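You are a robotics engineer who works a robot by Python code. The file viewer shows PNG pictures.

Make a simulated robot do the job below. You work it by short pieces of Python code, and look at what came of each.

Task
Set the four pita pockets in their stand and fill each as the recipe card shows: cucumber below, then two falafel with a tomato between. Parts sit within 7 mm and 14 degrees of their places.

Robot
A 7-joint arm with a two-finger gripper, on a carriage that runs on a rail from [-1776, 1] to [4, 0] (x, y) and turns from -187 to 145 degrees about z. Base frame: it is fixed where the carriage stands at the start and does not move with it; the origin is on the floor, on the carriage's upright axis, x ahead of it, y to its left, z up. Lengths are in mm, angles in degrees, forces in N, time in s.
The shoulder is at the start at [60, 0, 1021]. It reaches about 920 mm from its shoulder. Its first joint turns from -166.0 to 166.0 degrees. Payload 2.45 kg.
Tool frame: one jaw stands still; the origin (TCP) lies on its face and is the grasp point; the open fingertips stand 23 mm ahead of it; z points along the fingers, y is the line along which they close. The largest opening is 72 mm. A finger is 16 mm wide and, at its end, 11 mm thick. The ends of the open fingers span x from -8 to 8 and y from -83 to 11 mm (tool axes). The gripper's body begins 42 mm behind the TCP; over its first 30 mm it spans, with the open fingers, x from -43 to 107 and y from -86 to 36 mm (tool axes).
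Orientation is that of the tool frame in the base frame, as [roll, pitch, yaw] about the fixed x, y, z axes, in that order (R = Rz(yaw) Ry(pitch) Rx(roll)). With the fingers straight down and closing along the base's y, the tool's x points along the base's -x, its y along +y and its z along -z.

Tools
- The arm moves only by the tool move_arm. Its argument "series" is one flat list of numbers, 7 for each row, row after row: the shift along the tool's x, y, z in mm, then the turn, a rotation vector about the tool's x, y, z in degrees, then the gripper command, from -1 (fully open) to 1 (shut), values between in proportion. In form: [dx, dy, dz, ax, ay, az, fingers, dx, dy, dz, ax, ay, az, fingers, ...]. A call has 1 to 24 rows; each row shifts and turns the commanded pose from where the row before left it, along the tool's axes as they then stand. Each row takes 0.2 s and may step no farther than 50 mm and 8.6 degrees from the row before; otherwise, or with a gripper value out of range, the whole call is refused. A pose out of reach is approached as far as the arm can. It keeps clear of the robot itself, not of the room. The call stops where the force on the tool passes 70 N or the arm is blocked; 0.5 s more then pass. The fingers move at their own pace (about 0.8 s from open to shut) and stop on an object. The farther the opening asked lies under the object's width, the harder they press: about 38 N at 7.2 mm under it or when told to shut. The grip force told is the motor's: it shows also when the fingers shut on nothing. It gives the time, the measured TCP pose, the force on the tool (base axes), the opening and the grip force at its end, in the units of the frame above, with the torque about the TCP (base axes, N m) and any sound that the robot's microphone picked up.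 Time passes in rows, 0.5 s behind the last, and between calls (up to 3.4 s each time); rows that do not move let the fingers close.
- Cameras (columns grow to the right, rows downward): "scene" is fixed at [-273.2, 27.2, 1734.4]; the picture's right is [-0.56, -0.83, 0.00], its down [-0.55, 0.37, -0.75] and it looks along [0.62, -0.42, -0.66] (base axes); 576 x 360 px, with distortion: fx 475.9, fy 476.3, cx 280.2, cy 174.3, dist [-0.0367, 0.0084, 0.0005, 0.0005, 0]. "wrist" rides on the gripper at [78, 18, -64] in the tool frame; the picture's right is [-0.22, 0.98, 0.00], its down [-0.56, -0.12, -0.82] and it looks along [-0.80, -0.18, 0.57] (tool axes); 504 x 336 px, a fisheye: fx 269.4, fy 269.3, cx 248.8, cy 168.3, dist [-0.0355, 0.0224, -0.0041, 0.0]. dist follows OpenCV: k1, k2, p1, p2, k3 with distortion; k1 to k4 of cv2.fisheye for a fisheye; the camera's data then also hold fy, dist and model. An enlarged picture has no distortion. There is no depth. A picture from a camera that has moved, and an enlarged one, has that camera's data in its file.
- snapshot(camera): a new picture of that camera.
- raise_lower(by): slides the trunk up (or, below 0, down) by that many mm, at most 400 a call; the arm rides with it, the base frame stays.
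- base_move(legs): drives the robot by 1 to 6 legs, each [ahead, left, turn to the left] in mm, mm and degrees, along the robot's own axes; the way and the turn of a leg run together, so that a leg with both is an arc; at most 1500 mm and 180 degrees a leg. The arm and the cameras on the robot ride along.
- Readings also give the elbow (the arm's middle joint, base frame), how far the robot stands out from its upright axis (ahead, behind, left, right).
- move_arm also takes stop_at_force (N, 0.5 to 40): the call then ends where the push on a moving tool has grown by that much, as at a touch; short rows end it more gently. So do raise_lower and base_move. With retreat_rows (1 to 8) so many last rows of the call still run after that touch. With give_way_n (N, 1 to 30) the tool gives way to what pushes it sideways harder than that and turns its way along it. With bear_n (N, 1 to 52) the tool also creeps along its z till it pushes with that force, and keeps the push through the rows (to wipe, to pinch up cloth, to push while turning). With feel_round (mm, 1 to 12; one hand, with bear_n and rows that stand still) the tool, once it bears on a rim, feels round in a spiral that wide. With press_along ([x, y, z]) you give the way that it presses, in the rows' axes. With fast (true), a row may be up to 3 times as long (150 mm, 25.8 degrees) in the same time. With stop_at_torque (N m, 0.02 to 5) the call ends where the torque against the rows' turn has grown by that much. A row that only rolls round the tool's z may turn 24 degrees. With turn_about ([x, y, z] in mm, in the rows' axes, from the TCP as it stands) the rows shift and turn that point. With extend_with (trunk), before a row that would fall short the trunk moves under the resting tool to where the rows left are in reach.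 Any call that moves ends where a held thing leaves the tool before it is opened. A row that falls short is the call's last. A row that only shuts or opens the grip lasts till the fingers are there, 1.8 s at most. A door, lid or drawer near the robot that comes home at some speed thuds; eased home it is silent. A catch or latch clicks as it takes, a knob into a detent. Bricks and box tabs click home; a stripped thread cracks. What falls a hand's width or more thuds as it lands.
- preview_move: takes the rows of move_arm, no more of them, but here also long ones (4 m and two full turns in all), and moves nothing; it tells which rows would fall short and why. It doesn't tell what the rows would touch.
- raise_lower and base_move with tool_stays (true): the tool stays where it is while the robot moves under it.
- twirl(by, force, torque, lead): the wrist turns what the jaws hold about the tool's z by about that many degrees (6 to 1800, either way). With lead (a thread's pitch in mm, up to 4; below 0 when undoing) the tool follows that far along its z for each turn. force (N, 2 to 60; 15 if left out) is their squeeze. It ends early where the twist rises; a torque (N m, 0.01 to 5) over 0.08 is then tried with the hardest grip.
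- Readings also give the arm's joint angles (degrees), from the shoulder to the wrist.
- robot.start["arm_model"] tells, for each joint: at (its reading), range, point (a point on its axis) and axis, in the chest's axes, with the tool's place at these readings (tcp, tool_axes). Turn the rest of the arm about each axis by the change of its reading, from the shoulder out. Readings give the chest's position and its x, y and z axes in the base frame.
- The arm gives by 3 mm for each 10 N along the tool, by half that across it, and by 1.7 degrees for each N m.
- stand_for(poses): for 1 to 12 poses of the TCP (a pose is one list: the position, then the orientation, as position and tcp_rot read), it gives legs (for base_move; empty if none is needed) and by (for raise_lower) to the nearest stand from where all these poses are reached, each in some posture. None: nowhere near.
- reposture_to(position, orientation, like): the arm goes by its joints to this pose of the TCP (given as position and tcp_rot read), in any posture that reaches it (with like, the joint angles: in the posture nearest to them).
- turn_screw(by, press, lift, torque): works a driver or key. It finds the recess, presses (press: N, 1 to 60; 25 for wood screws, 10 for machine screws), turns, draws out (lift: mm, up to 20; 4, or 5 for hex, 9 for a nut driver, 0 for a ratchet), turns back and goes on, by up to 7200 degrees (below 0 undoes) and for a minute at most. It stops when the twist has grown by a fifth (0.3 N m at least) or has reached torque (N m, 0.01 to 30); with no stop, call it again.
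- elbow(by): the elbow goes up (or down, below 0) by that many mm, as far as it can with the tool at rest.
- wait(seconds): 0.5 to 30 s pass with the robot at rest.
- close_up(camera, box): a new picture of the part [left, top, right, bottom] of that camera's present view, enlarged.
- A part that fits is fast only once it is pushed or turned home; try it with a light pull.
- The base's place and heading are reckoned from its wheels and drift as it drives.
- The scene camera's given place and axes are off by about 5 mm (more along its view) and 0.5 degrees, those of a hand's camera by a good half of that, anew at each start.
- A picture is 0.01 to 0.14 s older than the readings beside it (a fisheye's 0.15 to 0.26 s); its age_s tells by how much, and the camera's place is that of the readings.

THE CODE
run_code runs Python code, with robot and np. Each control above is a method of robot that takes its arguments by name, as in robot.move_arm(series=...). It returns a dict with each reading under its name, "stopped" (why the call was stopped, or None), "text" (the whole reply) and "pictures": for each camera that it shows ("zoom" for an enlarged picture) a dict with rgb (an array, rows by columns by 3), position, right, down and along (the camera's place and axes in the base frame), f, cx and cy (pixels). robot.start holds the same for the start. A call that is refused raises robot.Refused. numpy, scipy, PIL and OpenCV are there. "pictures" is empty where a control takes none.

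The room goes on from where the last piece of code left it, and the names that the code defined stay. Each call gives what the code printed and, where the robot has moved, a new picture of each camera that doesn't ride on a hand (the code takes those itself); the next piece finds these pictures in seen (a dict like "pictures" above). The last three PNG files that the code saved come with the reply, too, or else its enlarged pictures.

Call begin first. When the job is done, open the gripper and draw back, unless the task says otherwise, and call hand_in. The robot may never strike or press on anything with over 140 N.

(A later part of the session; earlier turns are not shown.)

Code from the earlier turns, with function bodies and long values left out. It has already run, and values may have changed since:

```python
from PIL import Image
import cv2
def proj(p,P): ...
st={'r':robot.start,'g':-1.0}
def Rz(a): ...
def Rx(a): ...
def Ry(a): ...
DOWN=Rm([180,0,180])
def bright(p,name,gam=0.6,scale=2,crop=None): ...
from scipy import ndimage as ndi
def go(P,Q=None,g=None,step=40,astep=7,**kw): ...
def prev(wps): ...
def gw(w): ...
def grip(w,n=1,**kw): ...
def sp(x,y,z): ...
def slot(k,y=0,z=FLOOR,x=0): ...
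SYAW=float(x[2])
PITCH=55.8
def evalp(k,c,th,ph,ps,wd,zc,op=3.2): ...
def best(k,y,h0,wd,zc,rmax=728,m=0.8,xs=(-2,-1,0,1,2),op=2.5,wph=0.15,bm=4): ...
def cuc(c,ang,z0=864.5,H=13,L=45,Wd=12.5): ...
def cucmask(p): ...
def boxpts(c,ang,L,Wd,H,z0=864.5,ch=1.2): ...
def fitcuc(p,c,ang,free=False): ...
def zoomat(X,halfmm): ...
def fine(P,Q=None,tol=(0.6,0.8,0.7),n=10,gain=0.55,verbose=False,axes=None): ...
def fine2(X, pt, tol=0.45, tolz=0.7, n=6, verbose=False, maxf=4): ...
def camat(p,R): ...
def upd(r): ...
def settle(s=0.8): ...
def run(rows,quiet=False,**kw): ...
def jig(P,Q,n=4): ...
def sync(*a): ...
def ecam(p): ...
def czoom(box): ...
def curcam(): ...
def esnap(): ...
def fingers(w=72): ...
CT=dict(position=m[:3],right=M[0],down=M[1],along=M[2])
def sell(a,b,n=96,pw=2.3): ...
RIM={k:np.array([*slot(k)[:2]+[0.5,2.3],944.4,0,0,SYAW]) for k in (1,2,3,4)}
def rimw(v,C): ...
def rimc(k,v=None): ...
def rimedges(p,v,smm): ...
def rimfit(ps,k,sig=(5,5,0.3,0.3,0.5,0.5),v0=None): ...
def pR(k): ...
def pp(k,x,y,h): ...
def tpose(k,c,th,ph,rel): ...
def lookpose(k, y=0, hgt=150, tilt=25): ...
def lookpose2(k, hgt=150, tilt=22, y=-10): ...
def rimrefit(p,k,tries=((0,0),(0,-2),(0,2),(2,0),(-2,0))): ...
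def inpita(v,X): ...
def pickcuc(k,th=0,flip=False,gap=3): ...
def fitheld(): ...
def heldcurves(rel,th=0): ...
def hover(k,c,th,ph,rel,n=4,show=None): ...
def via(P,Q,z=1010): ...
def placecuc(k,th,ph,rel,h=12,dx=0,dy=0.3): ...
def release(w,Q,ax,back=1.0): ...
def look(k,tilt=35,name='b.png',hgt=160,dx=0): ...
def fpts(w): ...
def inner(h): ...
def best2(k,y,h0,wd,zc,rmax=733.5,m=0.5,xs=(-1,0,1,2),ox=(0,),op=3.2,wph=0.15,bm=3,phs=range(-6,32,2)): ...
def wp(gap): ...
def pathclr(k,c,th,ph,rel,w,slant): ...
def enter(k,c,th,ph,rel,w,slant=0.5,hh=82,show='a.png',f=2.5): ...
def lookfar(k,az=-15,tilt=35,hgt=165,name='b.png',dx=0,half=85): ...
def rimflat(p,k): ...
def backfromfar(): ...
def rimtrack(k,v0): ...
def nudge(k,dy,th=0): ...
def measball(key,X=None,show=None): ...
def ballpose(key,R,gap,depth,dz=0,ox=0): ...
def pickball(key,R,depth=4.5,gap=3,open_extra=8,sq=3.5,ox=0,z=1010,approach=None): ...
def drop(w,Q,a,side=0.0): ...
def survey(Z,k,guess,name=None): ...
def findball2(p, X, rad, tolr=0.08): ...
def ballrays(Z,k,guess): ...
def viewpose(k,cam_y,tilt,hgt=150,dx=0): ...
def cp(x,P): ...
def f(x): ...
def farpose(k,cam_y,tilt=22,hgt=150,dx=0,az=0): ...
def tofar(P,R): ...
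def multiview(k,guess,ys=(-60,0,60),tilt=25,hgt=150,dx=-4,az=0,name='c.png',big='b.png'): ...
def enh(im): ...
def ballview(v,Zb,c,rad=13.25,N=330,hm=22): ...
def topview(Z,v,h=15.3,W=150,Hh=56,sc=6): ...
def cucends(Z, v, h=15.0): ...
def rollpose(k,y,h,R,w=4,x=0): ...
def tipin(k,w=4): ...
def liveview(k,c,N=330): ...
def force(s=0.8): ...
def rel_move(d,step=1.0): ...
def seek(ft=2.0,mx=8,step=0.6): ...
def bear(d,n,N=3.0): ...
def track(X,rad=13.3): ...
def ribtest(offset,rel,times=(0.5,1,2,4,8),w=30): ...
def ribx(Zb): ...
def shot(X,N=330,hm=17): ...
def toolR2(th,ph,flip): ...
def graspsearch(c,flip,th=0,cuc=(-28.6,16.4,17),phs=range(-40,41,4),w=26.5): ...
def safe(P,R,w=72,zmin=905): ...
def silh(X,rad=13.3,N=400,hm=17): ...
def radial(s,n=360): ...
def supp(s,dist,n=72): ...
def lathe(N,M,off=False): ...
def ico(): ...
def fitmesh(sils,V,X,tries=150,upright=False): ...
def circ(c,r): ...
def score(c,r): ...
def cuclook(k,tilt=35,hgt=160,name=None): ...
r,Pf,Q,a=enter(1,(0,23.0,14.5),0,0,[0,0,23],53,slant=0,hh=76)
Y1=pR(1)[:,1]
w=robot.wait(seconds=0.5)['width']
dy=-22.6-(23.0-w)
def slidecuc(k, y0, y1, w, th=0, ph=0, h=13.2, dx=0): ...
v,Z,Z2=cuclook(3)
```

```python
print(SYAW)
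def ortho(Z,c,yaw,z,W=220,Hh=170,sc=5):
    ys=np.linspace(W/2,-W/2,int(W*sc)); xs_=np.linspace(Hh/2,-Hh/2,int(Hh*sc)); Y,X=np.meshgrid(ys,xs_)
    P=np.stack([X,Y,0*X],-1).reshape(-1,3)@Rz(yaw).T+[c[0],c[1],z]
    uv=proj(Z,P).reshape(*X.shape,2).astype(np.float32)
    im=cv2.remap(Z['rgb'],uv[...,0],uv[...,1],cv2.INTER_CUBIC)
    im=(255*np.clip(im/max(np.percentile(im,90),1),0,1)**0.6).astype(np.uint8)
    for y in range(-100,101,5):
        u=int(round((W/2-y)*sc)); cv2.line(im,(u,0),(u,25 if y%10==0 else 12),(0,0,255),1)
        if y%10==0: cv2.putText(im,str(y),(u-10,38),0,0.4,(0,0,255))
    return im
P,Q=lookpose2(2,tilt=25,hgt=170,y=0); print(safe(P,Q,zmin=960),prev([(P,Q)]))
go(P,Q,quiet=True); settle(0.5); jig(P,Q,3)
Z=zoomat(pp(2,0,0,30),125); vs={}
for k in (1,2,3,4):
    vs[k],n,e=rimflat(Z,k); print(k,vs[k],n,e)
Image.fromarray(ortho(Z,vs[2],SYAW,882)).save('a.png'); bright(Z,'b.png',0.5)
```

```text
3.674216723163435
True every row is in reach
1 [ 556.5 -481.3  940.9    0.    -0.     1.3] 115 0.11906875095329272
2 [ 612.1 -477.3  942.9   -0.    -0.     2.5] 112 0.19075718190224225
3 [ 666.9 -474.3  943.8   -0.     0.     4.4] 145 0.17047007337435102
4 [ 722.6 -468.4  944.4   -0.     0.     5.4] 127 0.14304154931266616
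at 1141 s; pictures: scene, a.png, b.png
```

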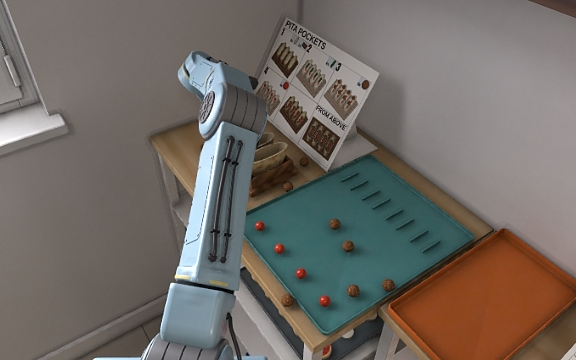

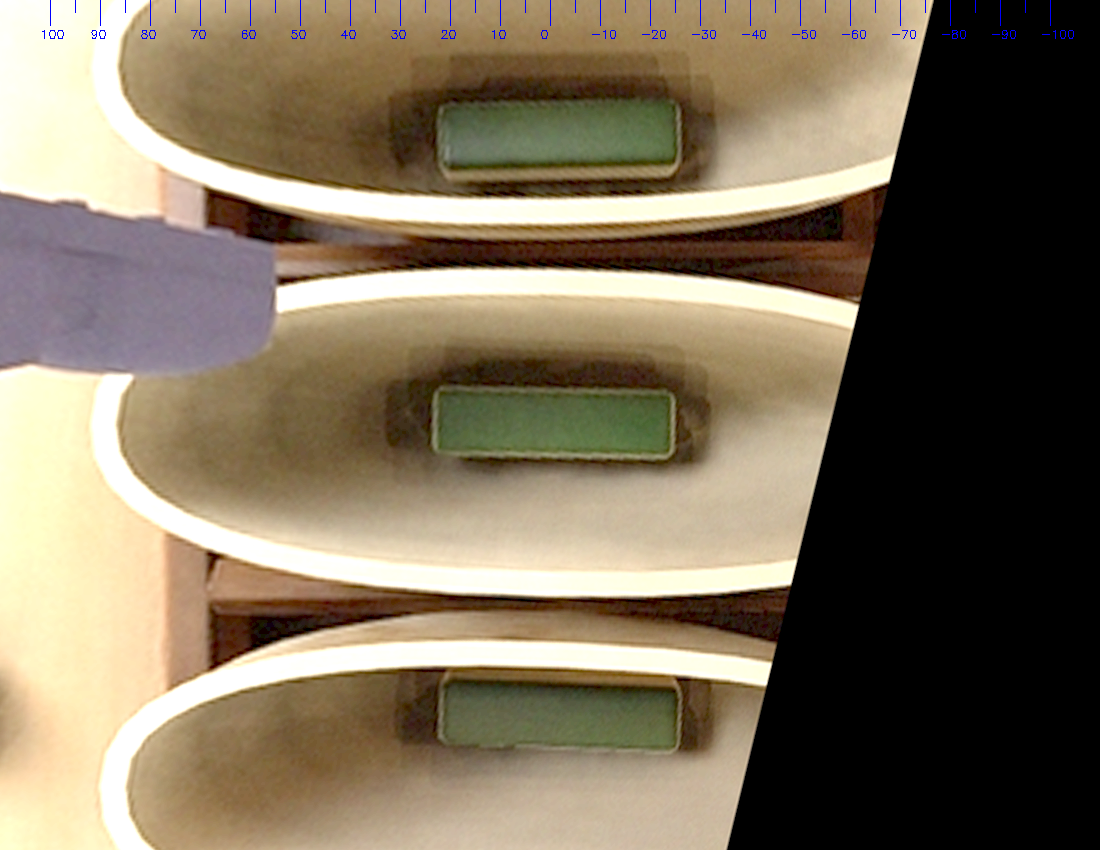

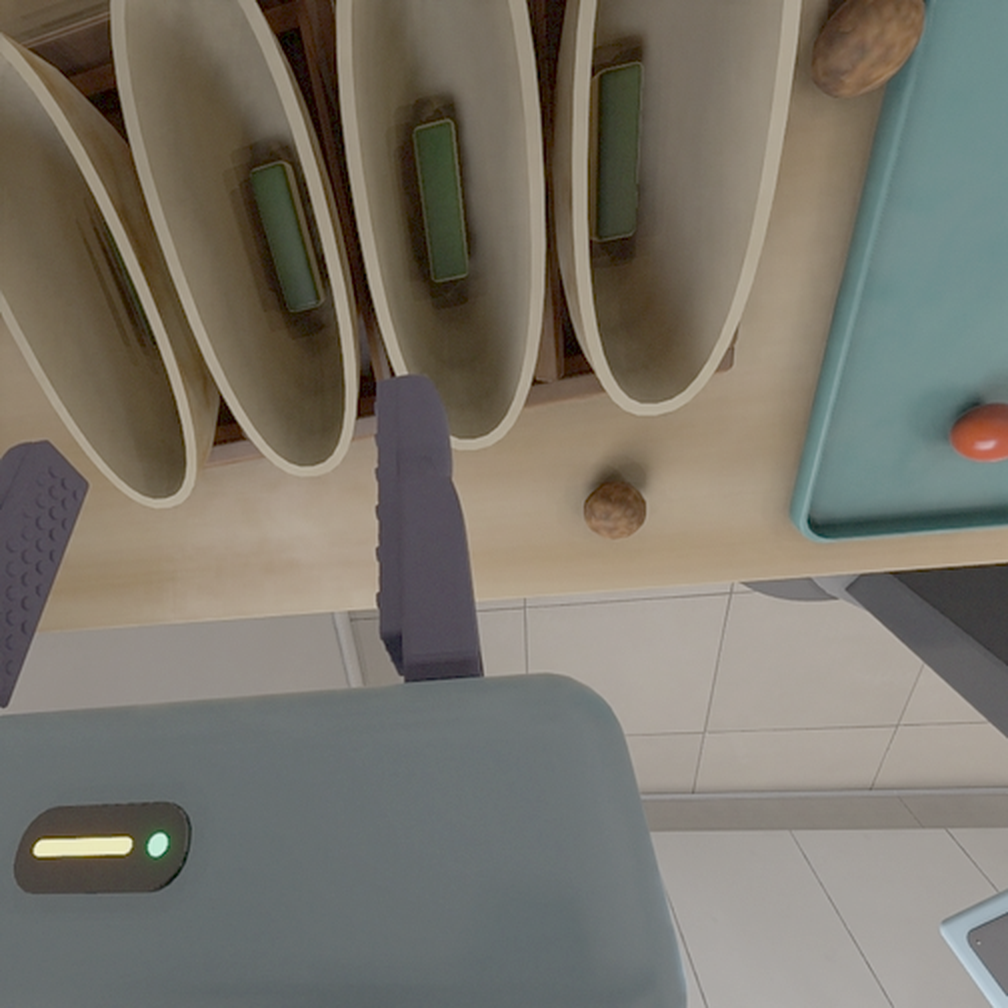

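```python
def standview(kk,tilt=42,hgt=175):
    R=Rz(SYAW)@Rx(-tilt)@Rz(90)@DOWN; cam=slot(kk,0,946+hgt); P=cam-R@CT['position']
    assert safe(P,R,zmin=970); t=prev([(P,R)]); assert 'every row' in t,t
    go(P,R,g=-1,quiet=True); settle(0.5); jig(P,R,3)
    Z=zoomat(slot(kk,0,910),135); return Z
Z=standview(2.5); vs={}
for k in (1,2,3,4):
    vs[k],n,e=rimflat(Z,k); print(k,vs[k],n,round(e,2),(vs[k][:3]-slot(k,0,946))@Rz(SYAW))
Image.fromarray(ortho(Z,slot(2.5),SYAW,906,W=200,Hh=260,sc=4.5)).save('a.png'); bright(Z,'b.png',0.5); print(Z['position']-slot(2.5))
```

```text
1 [ 556.7 -483.   945.1   -0.    -0.     1. ] 169 0.26 [ 0.   0.  -0.9]
2 [ 611.2 -478.3  945.1    0.    -0.     2.3] 182 0.18 [-1.1  1.1 -0.9]
3 [ 665.7 -475.5  944.4    0.     0.     4.3] 136 0.17 [-2.4  0.5 -1.6]
4 [ 721.2 -469.5  944.5    0.     0.     5.4] 182 0.24 [-2.3  2.9 -1.5]
[  2.8   0.4 241.4]
at 1147 s; pictures: scene, a.png, b.png
```

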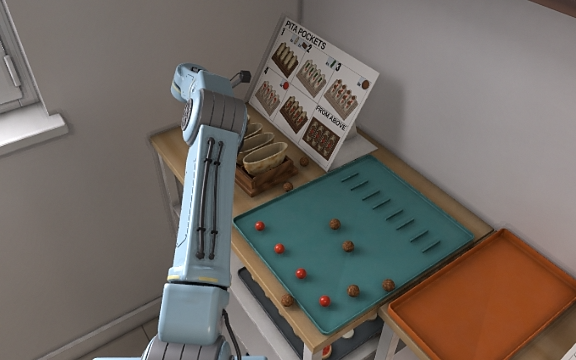

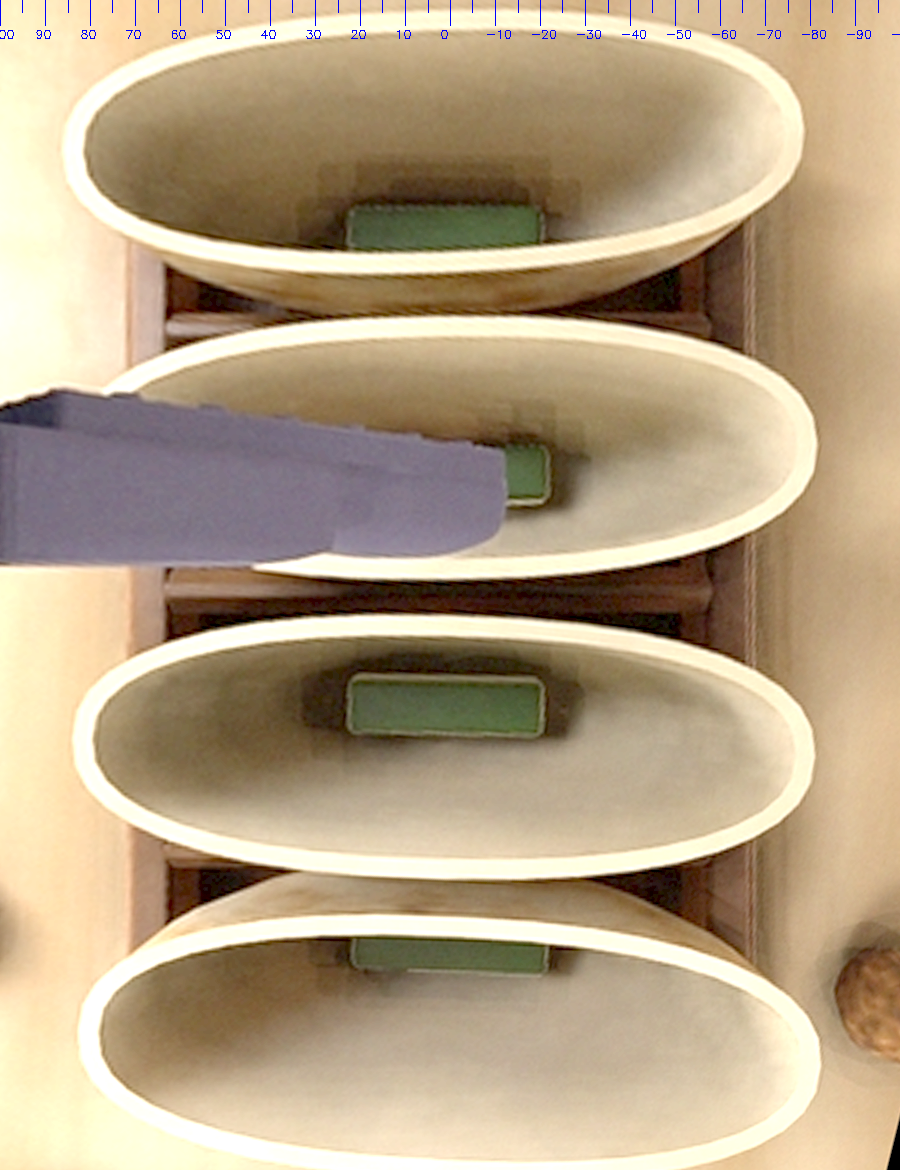

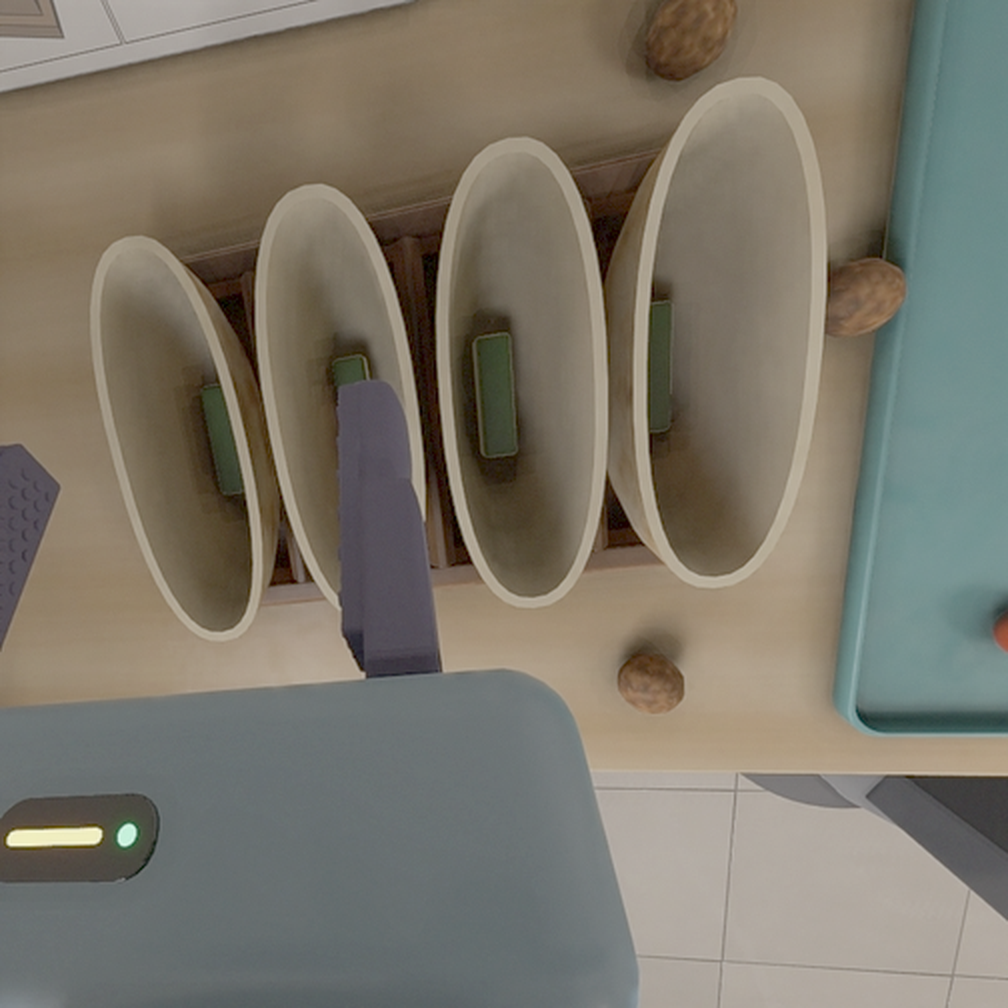

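```python
def nudge(k,dy,th=0,dx=0,h=27,y0=42):
    relb=[0,11,23]   # back of the fixed fingertip
    grip(None,2,quiet=True)
    r,Pf,Q,a=enter(k,(dx,y0,h),th,0,relb,0,slant=0.7,hh=78,show=None)
    assert not r['stopped']
    robot.wait(seconds=0.6); (v0,n,e),Z=rimtrack(k,RIM[k]); print('start',v0,n,round(e,2)); v=v0; y=0
    while y<15:
        moved=(v[:3]-v0[:3])@pR(k)[:,1]
        if moved>dy-0.3: break
        y+=1.5 if (moved<0.4 and y<4) else min(1.0,max(0.4,dy-moved))
        go(Pf+pR(k)[:,1]*y,Q,quiet=True); r=robot.wait(seconds=0.7); st['r']=r
        (v,n,e),Z=rimtrack(k,v); print(round(y,1),v,n,round(e,2),r['mean force'])
        if np.linalg.norm(r['mean force'])>2: break
    go(Pf,Q,step=3,quiet=True); robot.wait(seconds=0.6); (v,n,e),Z=rimtrack(k,v); print('after',v,v-v0)
    RIM[k][[0,1,5]]+=(v-v0)[[0,1,5]]
    go(Pf+a*60,Q,step=10,quiet=True); settle(0.5)
go([560,-450,1040],Rz(40)@DOWN,quiet=True); go([560,-450,1020],pR(1)@DOWN,quiet=True); settle(0.5)
nudge(1,2.9,dx=-2.2)
```

```text
clear [ 3.1  4.4  5.3  6.6  7.3  8.3 15.1]
rim 1 [ 556.6 -482.9  945.5    0.1    1.8    1.4] 151 0.14 moved [-0.6  0.1 -0.9]
cmd [ 553.1 -452.   931.6] read [552.9, -451.6, 931.3] F [0.1, -0.2, -0.5] M [0.0, 0.03, -0.01] w 0.0 gf 29.4 q4 66.4
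start [ 556.4 -483.7  945.3    0.2    1.1    1.5] 129 0.1
1.5 [ 556.6 -483.6  945.1    0.2    1.     1.5] 130 0.11 [-0.18, 0.2, -0.05]
3.0 [ 556.7 -483.4  945.2    0.2    1.1    1.5] 126 0.12 [0.11, -0.09, 0.24]
4.5 [ 556.2 -482.7  945.1    0.1    1.     1.4] 132 0.11 [-0.09, 0.05, -0.04]
5.5 [ 556.4 -483.1  945.1    0.1    1.     1.4] 126 0.12 [-0.29, 0.4, -0.16]
6.5 [ 556.7 -482.9  944.9   -0.     1.     1.5] 127 0.14 [0.02, -0.07, 0.13]
7.5 [ 555.5 -482.4  945.     0.2    1.     1.1] 128 0.12 [0.17, -0.39, -0.05]
8.5 [ 557.  -481.   944.8   -0.1    0.8    2. ] 127 0.15 [-0.09, -0.16, -0.28]
after [ 557.  -481.6  945.2   -0.2    0.7    2. ] [ 0.6  2.1 -0.  -0.4 -0.3  0.5]
at 1178 s; pictures: scene, 1863_zoom.png
```

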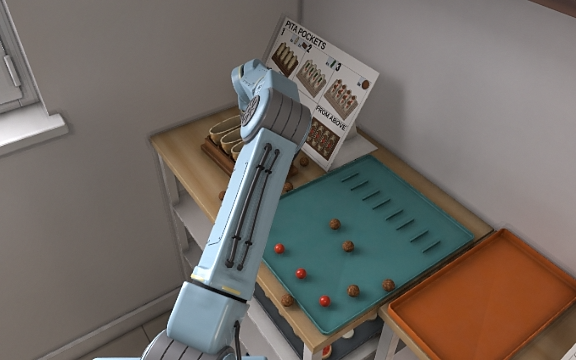

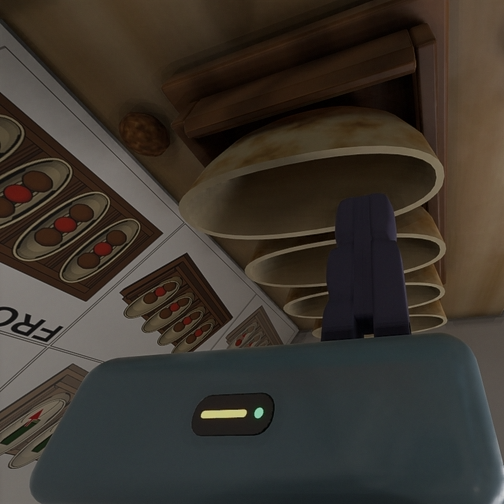

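```python
def standmeas(show=True):
    c,Rc=st['cmd']
    if Rc[0,0]<-0.9: go([min(c[0],600),c[1],1040],Rc,quiet=True); go([580,-450,1050],Rz(45)@DOWN,g=-1,quiet=True)
    Z=standview(2.5); g=ndi.gaussian_filter(np.log(Z['rgb'].astype(float).sum(2)+10),0.8); E=[]
    for x in (-55,-7,55):
        ys=np.arange(66,78,0.05); pr=np.mean([ndi.map_coordinates(g,proj(Z,np.array([sp(x+d,y,906) for y in ys]))[:,::-1].T,order=1) for d in np.linspace(-3,3,7)],0)
        E.append(ys[np.gradient(ndi.gaussian_filter1d(pr,6)).argmax()])
    co=np.polyfit([-55,-7,55],np.array(E)-68.9,1); print('edge',np.round(E,1))
    for k in (1,2,3,4):
        v,n,e=rimflat(Z,k); d=(v[:3]-slot(k,0,946))@Rz(SYAW)
        print(k,'x %.1f y %.1f yaw %.1f'%(d[0],d[1]-np.polyval(co,(k-2.5)*PITCH),v[5]-SYAW-np.degrees(co[0])),n,round(e,2))
    if show: Image.fromarray(ortho(Z,slot(2.5),SYAW,906,W=200,Hh=260,sc=4.5)).save('a.png')
    return Z
def home():
    go([580,-450,1050],Rz(45)@DOWN,quiet=True); go([560,-450,1025],Rz(SYAW)@DOWN,quiet=True); settle(0.5)
nudge(2,1.8,dx=-1.2); nudge(3,2.4,th=4,dx=0.3); Z=standmeas()
```

```text
clear [ 4.2  5.5  6.5  7.8  8.6  9.5 15.8]
rim 2 [ 611.9 -478.8  946.2   -0.3    1.5    2.3] 163 0.12 moved [0.4 0.4 0.1]
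cmd [ 609.  -448.   932.1] read [609.7, -447.4, 932.5] F [-0.5, 0.7, -0.5] M [-0.02, -0.04, 0.04] w 0.0 gf 28.8 q4 49.8
start [ 611.7 -479.6  945.     0.1    1.     2.7] 148 0.11
1.5 [ 611.5 -479.8  944.8    0.1    1.     2.8] 148 0.11 [0.06, 0.02, -0.11]
3.0 [ 611.  -479.1  944.8    0.1    1.     2.7] 146 0.1 [0.05, -0.13, 0.35]
4.0 [ 611.2 -479.5  944.7    0.1    1.     2.8] 151 0.11 [-0.15, 0.25, -0.04]
5.0 [ 611.3 -479.4  945.1    0.1    1.     2.8] 150 0.09 [0.07, -0.48, 0.01]
6.0 [ 611.5 -479.8  945.1    0.1    1.     2.8] 154 0.11 [0.22, 0.07, 0.06]
7.0 [ 610.9 -479.6  945.1    0.1    1.     2.7] 149 0.11 [-0.09, -0.31, 0.0]
8.0 [ 611.8 -478.8  945.     0.     1.     3.4] 153 0.1 [0.17, -0.2, -0.09]
9.0 [ 611.8 -477.9  945.1   -0.3    0.8    4.1] 153 0.13 [0.0, -0.19, 0.1]
after [ 611.4 -478.2  944.8   -0.1    0.9    3.9] [-0.3  1.4 -0.2 -0.1 -0.1  1.2]
clear [ 5.5  6.4  6.7  7.7  8.2  8.8 14.7]
rim 3 [ 666.1 -476.5  946.1   -0.4    1.2    4.2] 169 0.11 moved [-0.8  0.  -0.4]
cmd [ 662.1 -445.8  931.9] read [662.8, -445.8, 932.5] F [0.7, 0.7, 0.5] M [0.01, 0.01, 0.01] w 0.0 gf 28.9 q4 27.3
start [ 666.6 -475.9  944.7   -0.1    1.     4.6] 153 0.11
1.5 [ 666.9 -475.7  944.7   -0.2    0.9    4.5] 151 0.12 [-0.17, 0.14, -0.19]
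3.0 [ 666.7 -476.5  944.4   -0.2    0.8    4.4] 145 0.11 [0.15, 0.26, 0.07]
4.5 [ 666.9 -476.3  944.4   -0.2    0.9    4.4] 147 0.11 [0.21, -0.2, -0.16]
5.5 [ 666.9 -475.3  944.4   -0.3    0.9    4.2] 148 0.11 [0.03, 0.03, -0.01]
6.5 [ 667.1 -475.7  944.4   -0.3    0.8    4.3] 148 0.13 [0.05, -0.18, 0.14]
7.5 [ 667.4 -476.1  944.4   -0.3    0.8    4.3] 145 0.13 [-0.1, 0.25, -0.17]
8.5 [ 666.8 -475.9  944.3   -0.4    0.8    4.1] 143 0.12 [-0.03, -0.1, -0.05]
9.5 [ 666.9 -475.2  944.3   -0.5    0.6    4.3] 144 0.12 [-0.03, -0.26, 0.18]
10.5 [ 666.9 -474.2  944.2   -0.6    0.6    4.3] 143 0.14 [0.29, -0.34, 0.4]
11.2 [ 666.8 -473.5  944.2   -0.9    0.5    4.6] 146 0.13 [0.0, 0.41, 0.45]
after [ 667.1 -474.3  944.4   -0.6    0.7    4.4] [ 0.6  1.6 -0.4 -0.5 -0.4 -0.2]
edge [70.5 71.  72.6]
1 x 0.8 y -0.0 yaw -2.2 171 0.23
2 x -0.1 y -0.1 yaw -0.6 186 0.17
3 x -1.6 y -0.8 yaw 0.7 132 0.17
4 x -1.6 y -0.9 yaw 0.9 174 0.21
at 1245 s; pictures: scene, a.png
```

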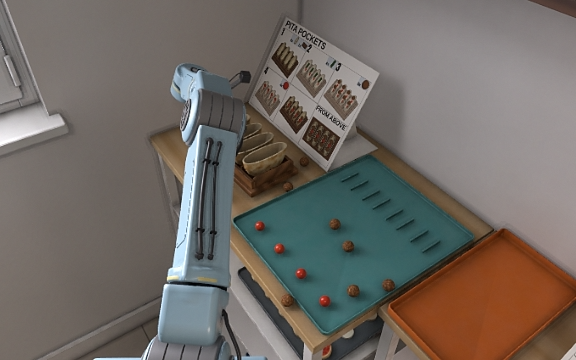

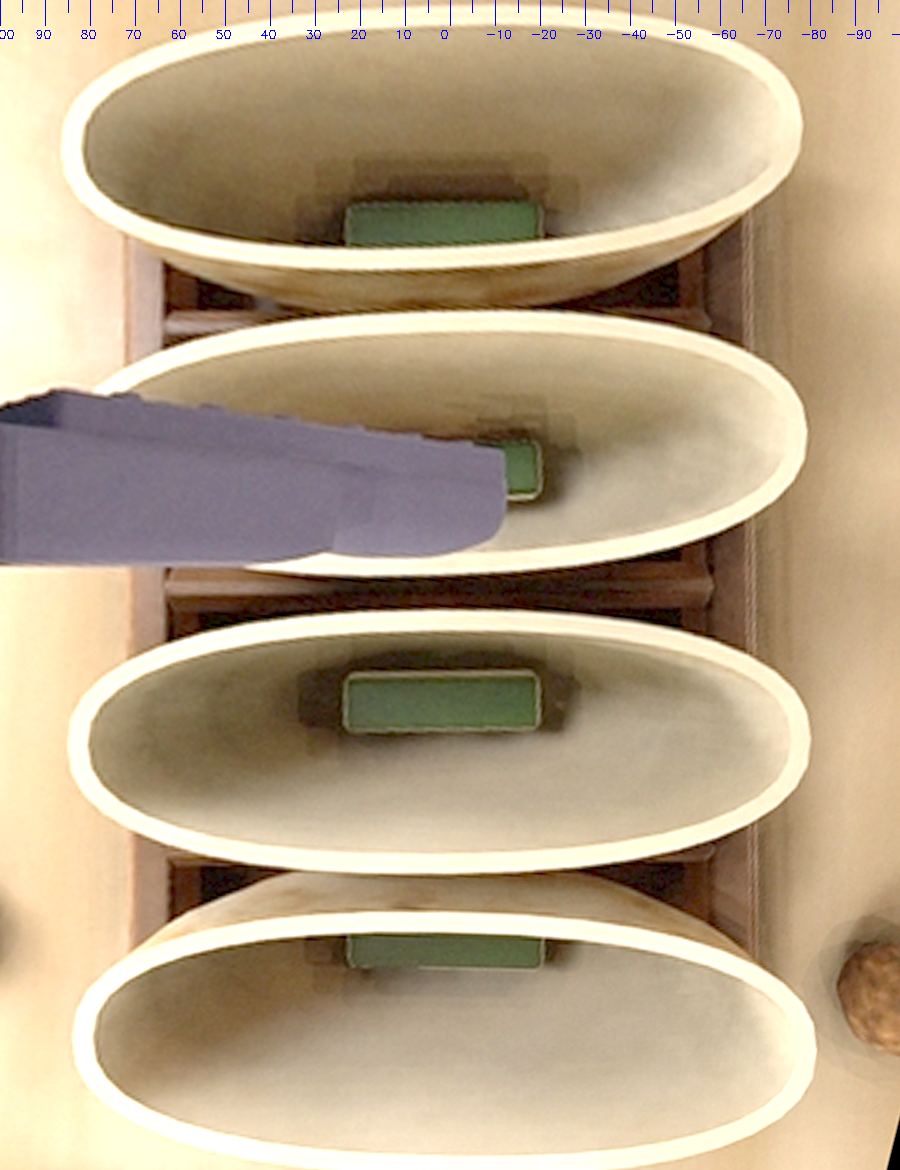

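```python
G={'ps':0}
def toolR(th,ph,ps=None): return Rx(-ph)@Ry(-th)@Rz(G['ps'] if ps is None else ps)@DOWN
for k in (1,2,3,4):
    for y,ps,phs in ((25,0,range(-10,12,2)),(-25,0,range(0,32,2)),(-25,180,range(-4,20,2))):
        G['ps']=ps; o=best2(k,y,29.2,26.6,21,op=4.5,m=0.3,phs=phs,wph=0.05)
        print(k,y,ps,None if o is None else 'drop %.1f th %d ph %d dx %d reach %.0f'%(o[1],o[2],o[3],o[4],o[6]))
G['ps']=0
```

```text
1 25 0 drop 0.0 th 0 ph 0 dx 0 reach 651
1 -25 0 drop 0.0 th 0 ph 6 dx 0 reach 670
1 -25 180 drop 0.0 th 0 ph 0 dx 0 reach 704
2 25 0 drop 0.0 th 0 ph 0 dx 0 reach 691
2 -25 0 drop 0.0 th 0 ph 6 dx 0 reach 710
2 -25 180 drop 0.0 th 4 ph 0 dx 0 reach 732
3 25 0 drop 0.0 th 1 ph 0 dx 0 reach 732
3 -25 0 drop 0.0 th 8 ph 6 dx 0 reach 731
3 -25 180 drop 0.0 th 11 ph 10 dx 0 reach 732
4 25 0 drop 11.0 th 14 ph 4 dx 2 reach 733
4 -25 0 drop 4.5 th 12 ph 20 dx -1 reach 733
4 -25 180 drop 16.5 th 24 ph 14 dx -1 reach 733
at 1245 s; pictures: none, as the robot has not moved
```

```python
home()
rel,vis=pickball('f4',DOWN,depth=2.5,sq=4)
Image.fromarray(vis).resize((480,480)).save('b.png')
```

```text
f4 [ 302.9 -518.6  877.5] [ 303.6 -518.9  876.4] q 1.00 moved [1.6 0.5 0. ]
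cmd [ 302.9 -504.9  898. ] read [302.4, -504.8, 896.3] F [-0.1, -0.9, -0.4] M [0.02, -0.02, 0.01] w 23.7 gf 7.9 q4 99.3
in hand [ -1.1 -12.5  20.7] [  0.  -12.1  19.5] q 0.76 w 23.7
at 1266 s; pictures: scene, b.png
```

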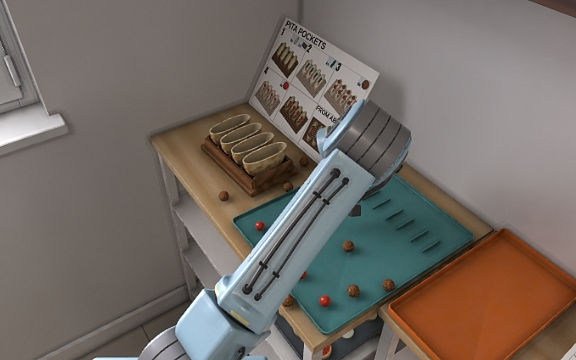

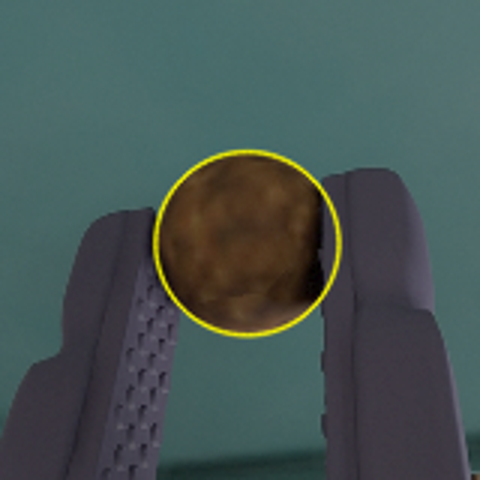

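```python
rel=np.array([-0.4,-12.4,20.2])
r,Pf,Q,a=enter(1,(0,25.0,28.9),0,0,rel,23.7,slant=0,hh=84)
print(force(), inpita(RIM[1],st['cmd'][0]+Q@rel))
W=esnap(); bright(W,'b.png',0.5)
```

```text
clear [ 2.2  3.6  4.8  6.4  7.4  8.2 14.5]
rim 1 [ 557.  -482.   946.3   -0.5    1.5    1.9] 126 0.12 moved [-0.3 -1.2  0.8]
cmd [ 554.9 -444.8  931.3] read [555.0, -444.5, 931.4] F [0.2, -0.5, 0.5] M [0.02, 0.0, 0.02] w 23.7 gf 8.5 q4 67.9
[-0.2 -0.2 -0.1] [ 0.5 25.1 29. ]
at 1281 s; pictures: scene, a.png, b.png
```

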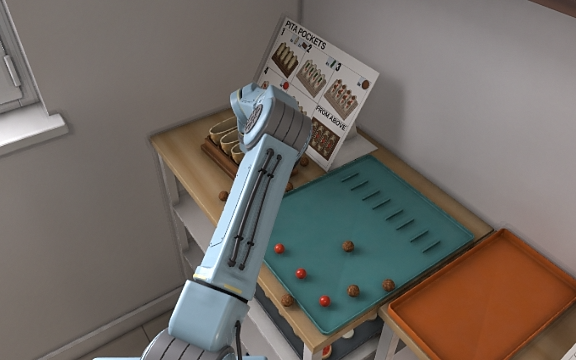

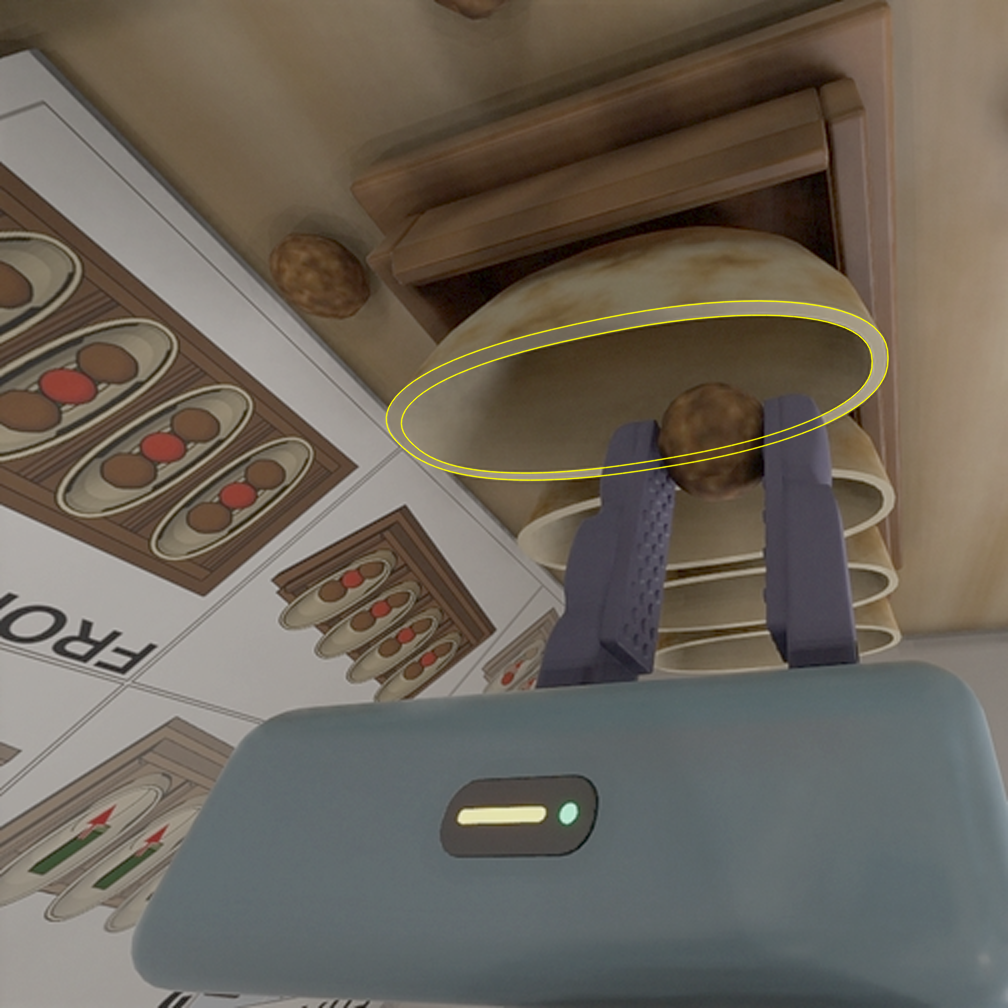

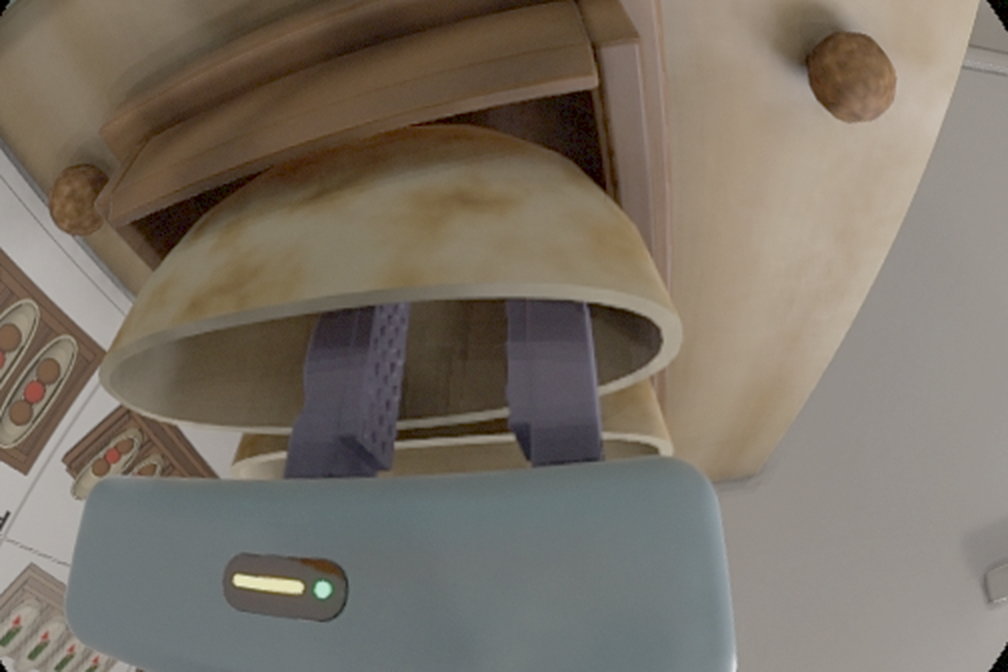

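```python
def letball(w,Q,a,side=0.0,slow=11):
    c=st['cmd'][0].copy()
    r=grip(w,3,quiet=True); robot.wait(seconds=0.7)
    go(c+Q@np.array([0,side,0])+a*slow,Q,step=1.0,quiet=True); go(c+Q@np.array([0,side,0])+a*22,Q,step=5,quiet=True)
    go(c+Q@np.array([0,side,0])+a*65,Q,step=12,quiet=True); settle(0.5)
def toplook(k,y=0,tilt=35,hgt=150,dx=-4):
    c,Rc=st['cmd']
    if Rc[0,0]<-0.8: go([min(c[0],620),c[1],1035],Rc,quiet=True); go([580,-450,1050],Rz(45)@DOWN,g=-1,quiet=True)
    P,Q=lookpose2(k,tilt=tilt,hgt=hgt,y=y); P=P+[dx,0,0]; assert safe(P,Q,zmin=962)
    t=prev([(P,Q)]); assert 'every row' in t,t
    go(P,Q,g=-1,quiet=True); settle(0.5); jig(P,Q,1)
    Z=zoomat(pp(k,0,0,55),90); v,n,e=rimflat(Z,k); print(k,'rim',v,n,round(e,2),'cam',inpita(v,Z['position']))
    return v,Z
letball(30,Q,a)
v,Z=toplook(1,y=0,tilt=42,hgt=160); Z2=zoomat(pp(1,0,10,22),55)
Image.fromarray(np.vstack([topview(Z,v,h=22.8),topview(Z2,v,h=15.3)])).save('a.png'); print(cucends(Z2,v))
```

```text
1 rim [ 556.7 -481.   946.2    0.     0.     2.2] 146 0.2 cam [  1.2   0.  223.5]
[-21.8  19.3]
at 1295 s; pictures: scene, a.png
```

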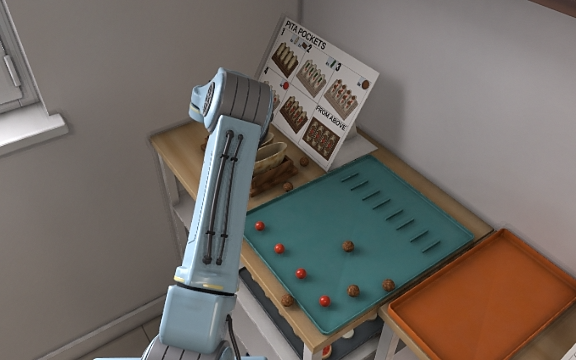

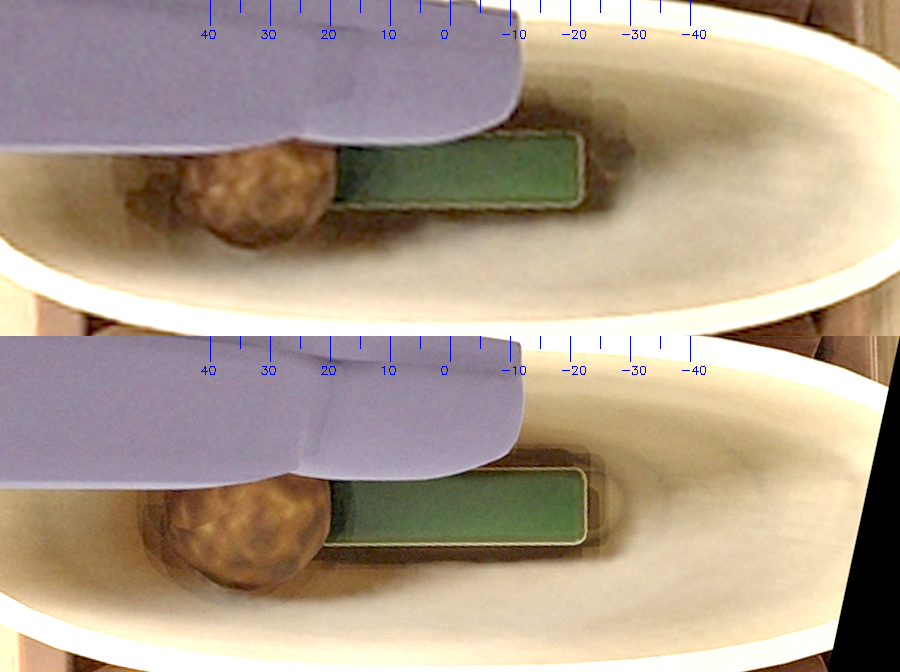

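```python
def putfal(k,y,th,ph,rel,dx=0,h=29.0,slant=0.7,wopen=28.0,show='a.png'):
    w=st['r']['width']
    r,Pf,Q,a=enter(k,(dx,y,h),th,ph,rel,w,slant=slant,hh=86,show=show)
    F=force(); c=inpita(RIM[k],st['cmd'][0]+Q@rel); print(F,c,'w',st['r']['width'])
    return r,Q,a,F,c
home()
rel,vis=pickball('f5',DOWN,depth=2.5,sq=4); Image.fromarray(vis).resize((480,480)).save('b.png')
print(pathclr(1,(0,-25,29),0,14,[0,-12.4,20.2],31,0.7))
```

```text
f5 [ 230.9 -500.1  877.7] [ 232.3 -500.7  875.7] q 1.00 moved [-0.4 -0.2  0. ]
cmd [ 230.9 -486.4  898.2] read [229.8, -486.4, 898.6] F [0.4, 0.2, -0.4] M [0.02, -0.01, -0.04] w 25.1 gf 14.3 q4 109.6
in hand [ -1.1 -13.2  21.1] [  0.  -12.9  19.9] q 0.85 w 25.1
(array([ 1.3,  2.9,  4.4,  6.4,  8. , 12.1, 15.4]), array([-0. ,  0.2,  1. ]))
at 1317 s; pictures: scene, b.png
```

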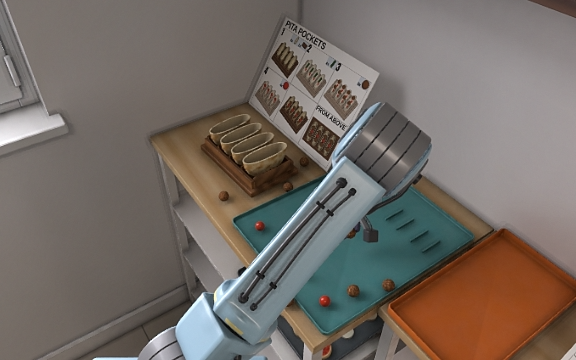

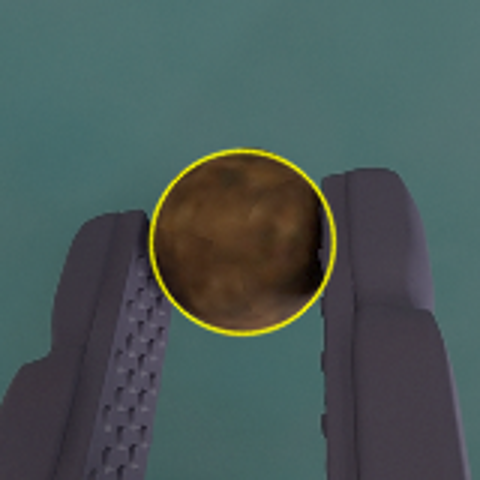

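```python
rel=np.array([-0.4,-13.0,20.4])
r,Q,a,F,c=putfal(1,-25,0,14,rel,show=None)
assert not r['stopped'] and np.linalg.norm(F)<2.5
letball(28.6,Q,a)
v,Z=toplook(1,y=0,tilt=45,hgt=165,dx=4); Z2=zoomat(pp(1,0,0,22),60)
Image.fromarray(topview(Z2,v,h=22.8,W=120,sc=8)).save('a.png')
```

```text
clear [ 3.7  5.2  6.6  8.4  9.7 12.5 15.1]
rim 1 [ 556.6 -481.9  945.6   -0.3    1.5    2.3] 153 0.1 moved [-0.4  0.1 -0.7]
cmd [ 556.1 -489.5  927.3] read [556.7, -488.2, 927.2] F [0.0, 0.1, 0.4] M [0.0, -0.02, 0.01] w 25.1 gf 14.7 q4 67.9
[-0.2  0.3  0.1] [  0.5 -24.9  28.9] w 25.1
1 rim [ 557.2 -479.7  946.3    0.    -0.     0.4] 142 0.18 cam [  8.5  -1.4 227.7]
at 1347 s; pictures: scene, a.png
```

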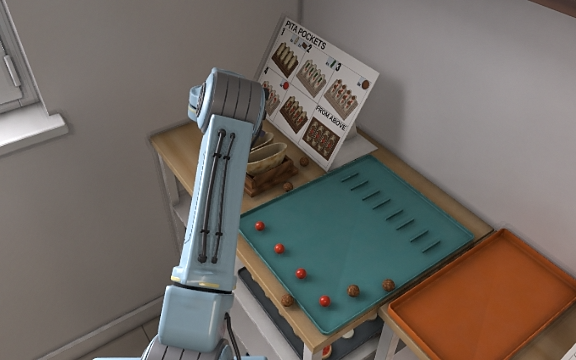

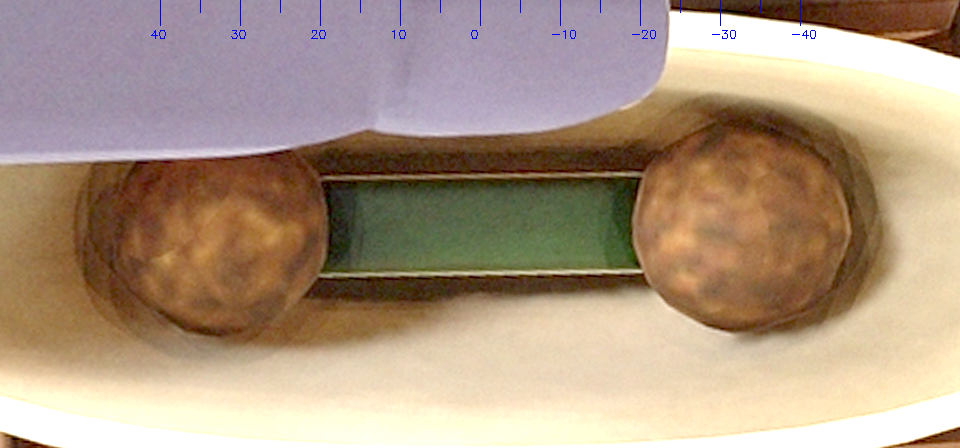

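```python
Z=standmeas()
```

```text
edge [70.8 71.  72.4]
1 x 1.7 y 1.2 yaw -4.0 168 0.23
2 x 0.6 y -0.1 yaw -0.7 184 0.17
3 x -0.8 y -0.7 yaw 0.7 135 0.17
4 x -0.9 y -0.8 yaw 1.0 181 0.14
at 1352 s; pictures: scene, a.png
```

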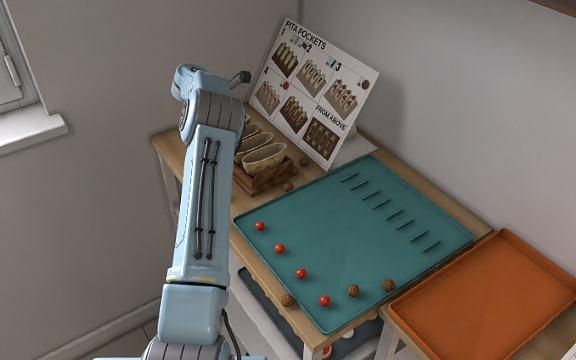

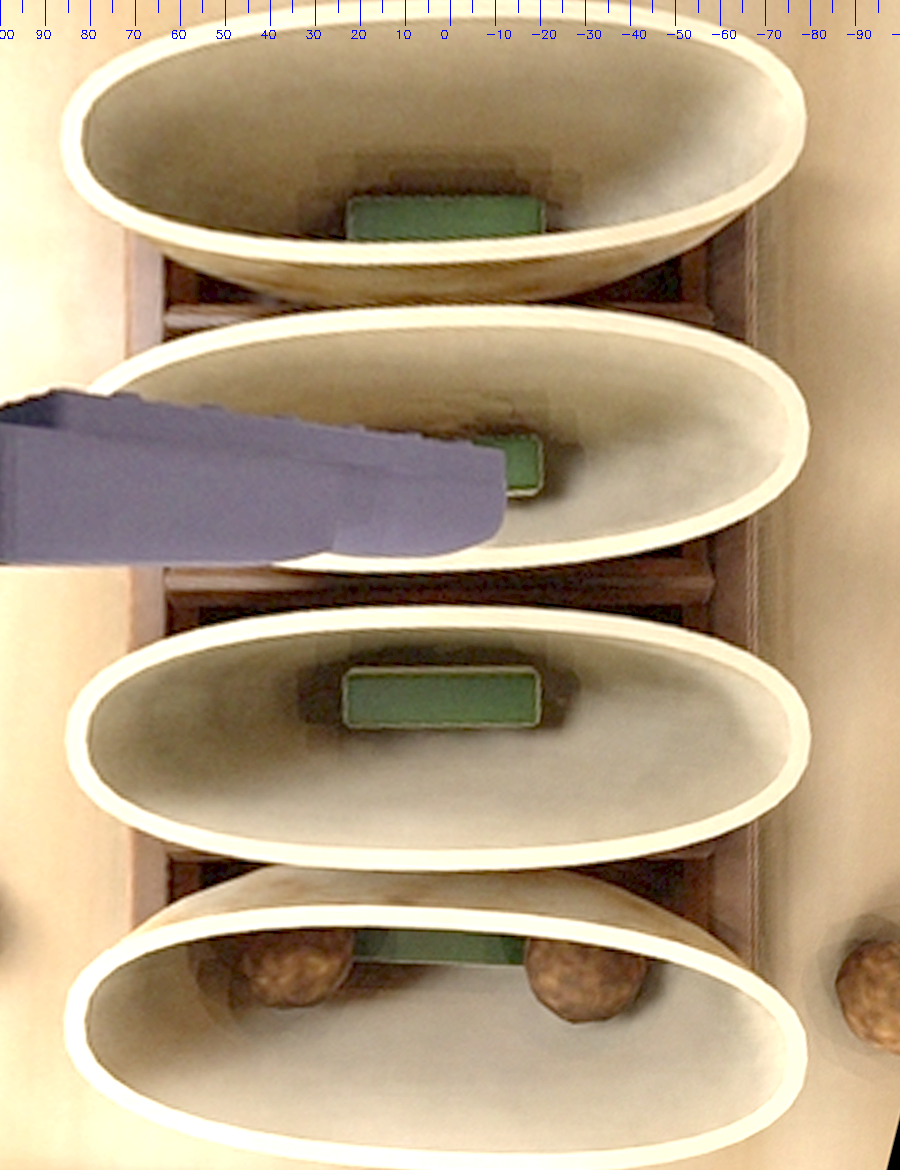

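```python
v,Z=toplook(1,y=0,tilt=45,hgt=165,dx=6); Za=zoomat(pp(1,0,0,22),60)
robot.wait(seconds=20)
Zb=zoomat(pp(1,0,0,22),60); Z=zoomat(pp(1,0,0,55),90); print(rimflat(Z,1))
A=topview(Za,v,h=22.8,W=120,sc=8); B_=topview(Zb,v,h=22.8,W=120,sc=8)
d=np.clip(128+3*(A.astype(int)-B_),0,255).astype(np.uint8)
Image.fromarray(np.vstack([B_,d])).save('a.png')
```

```text
1 rim [ 557.4 -479.8  945.9    0.    -0.     0.3] 148 0.18 cam [ 10.2  -1.4 228.1]
(array([ 557.5, -479.7,  946. ,    0. ,   -0. ,    0.3]), 147, 0.18206533643794243)
at 1375 s; pictures: scene, a.png
```

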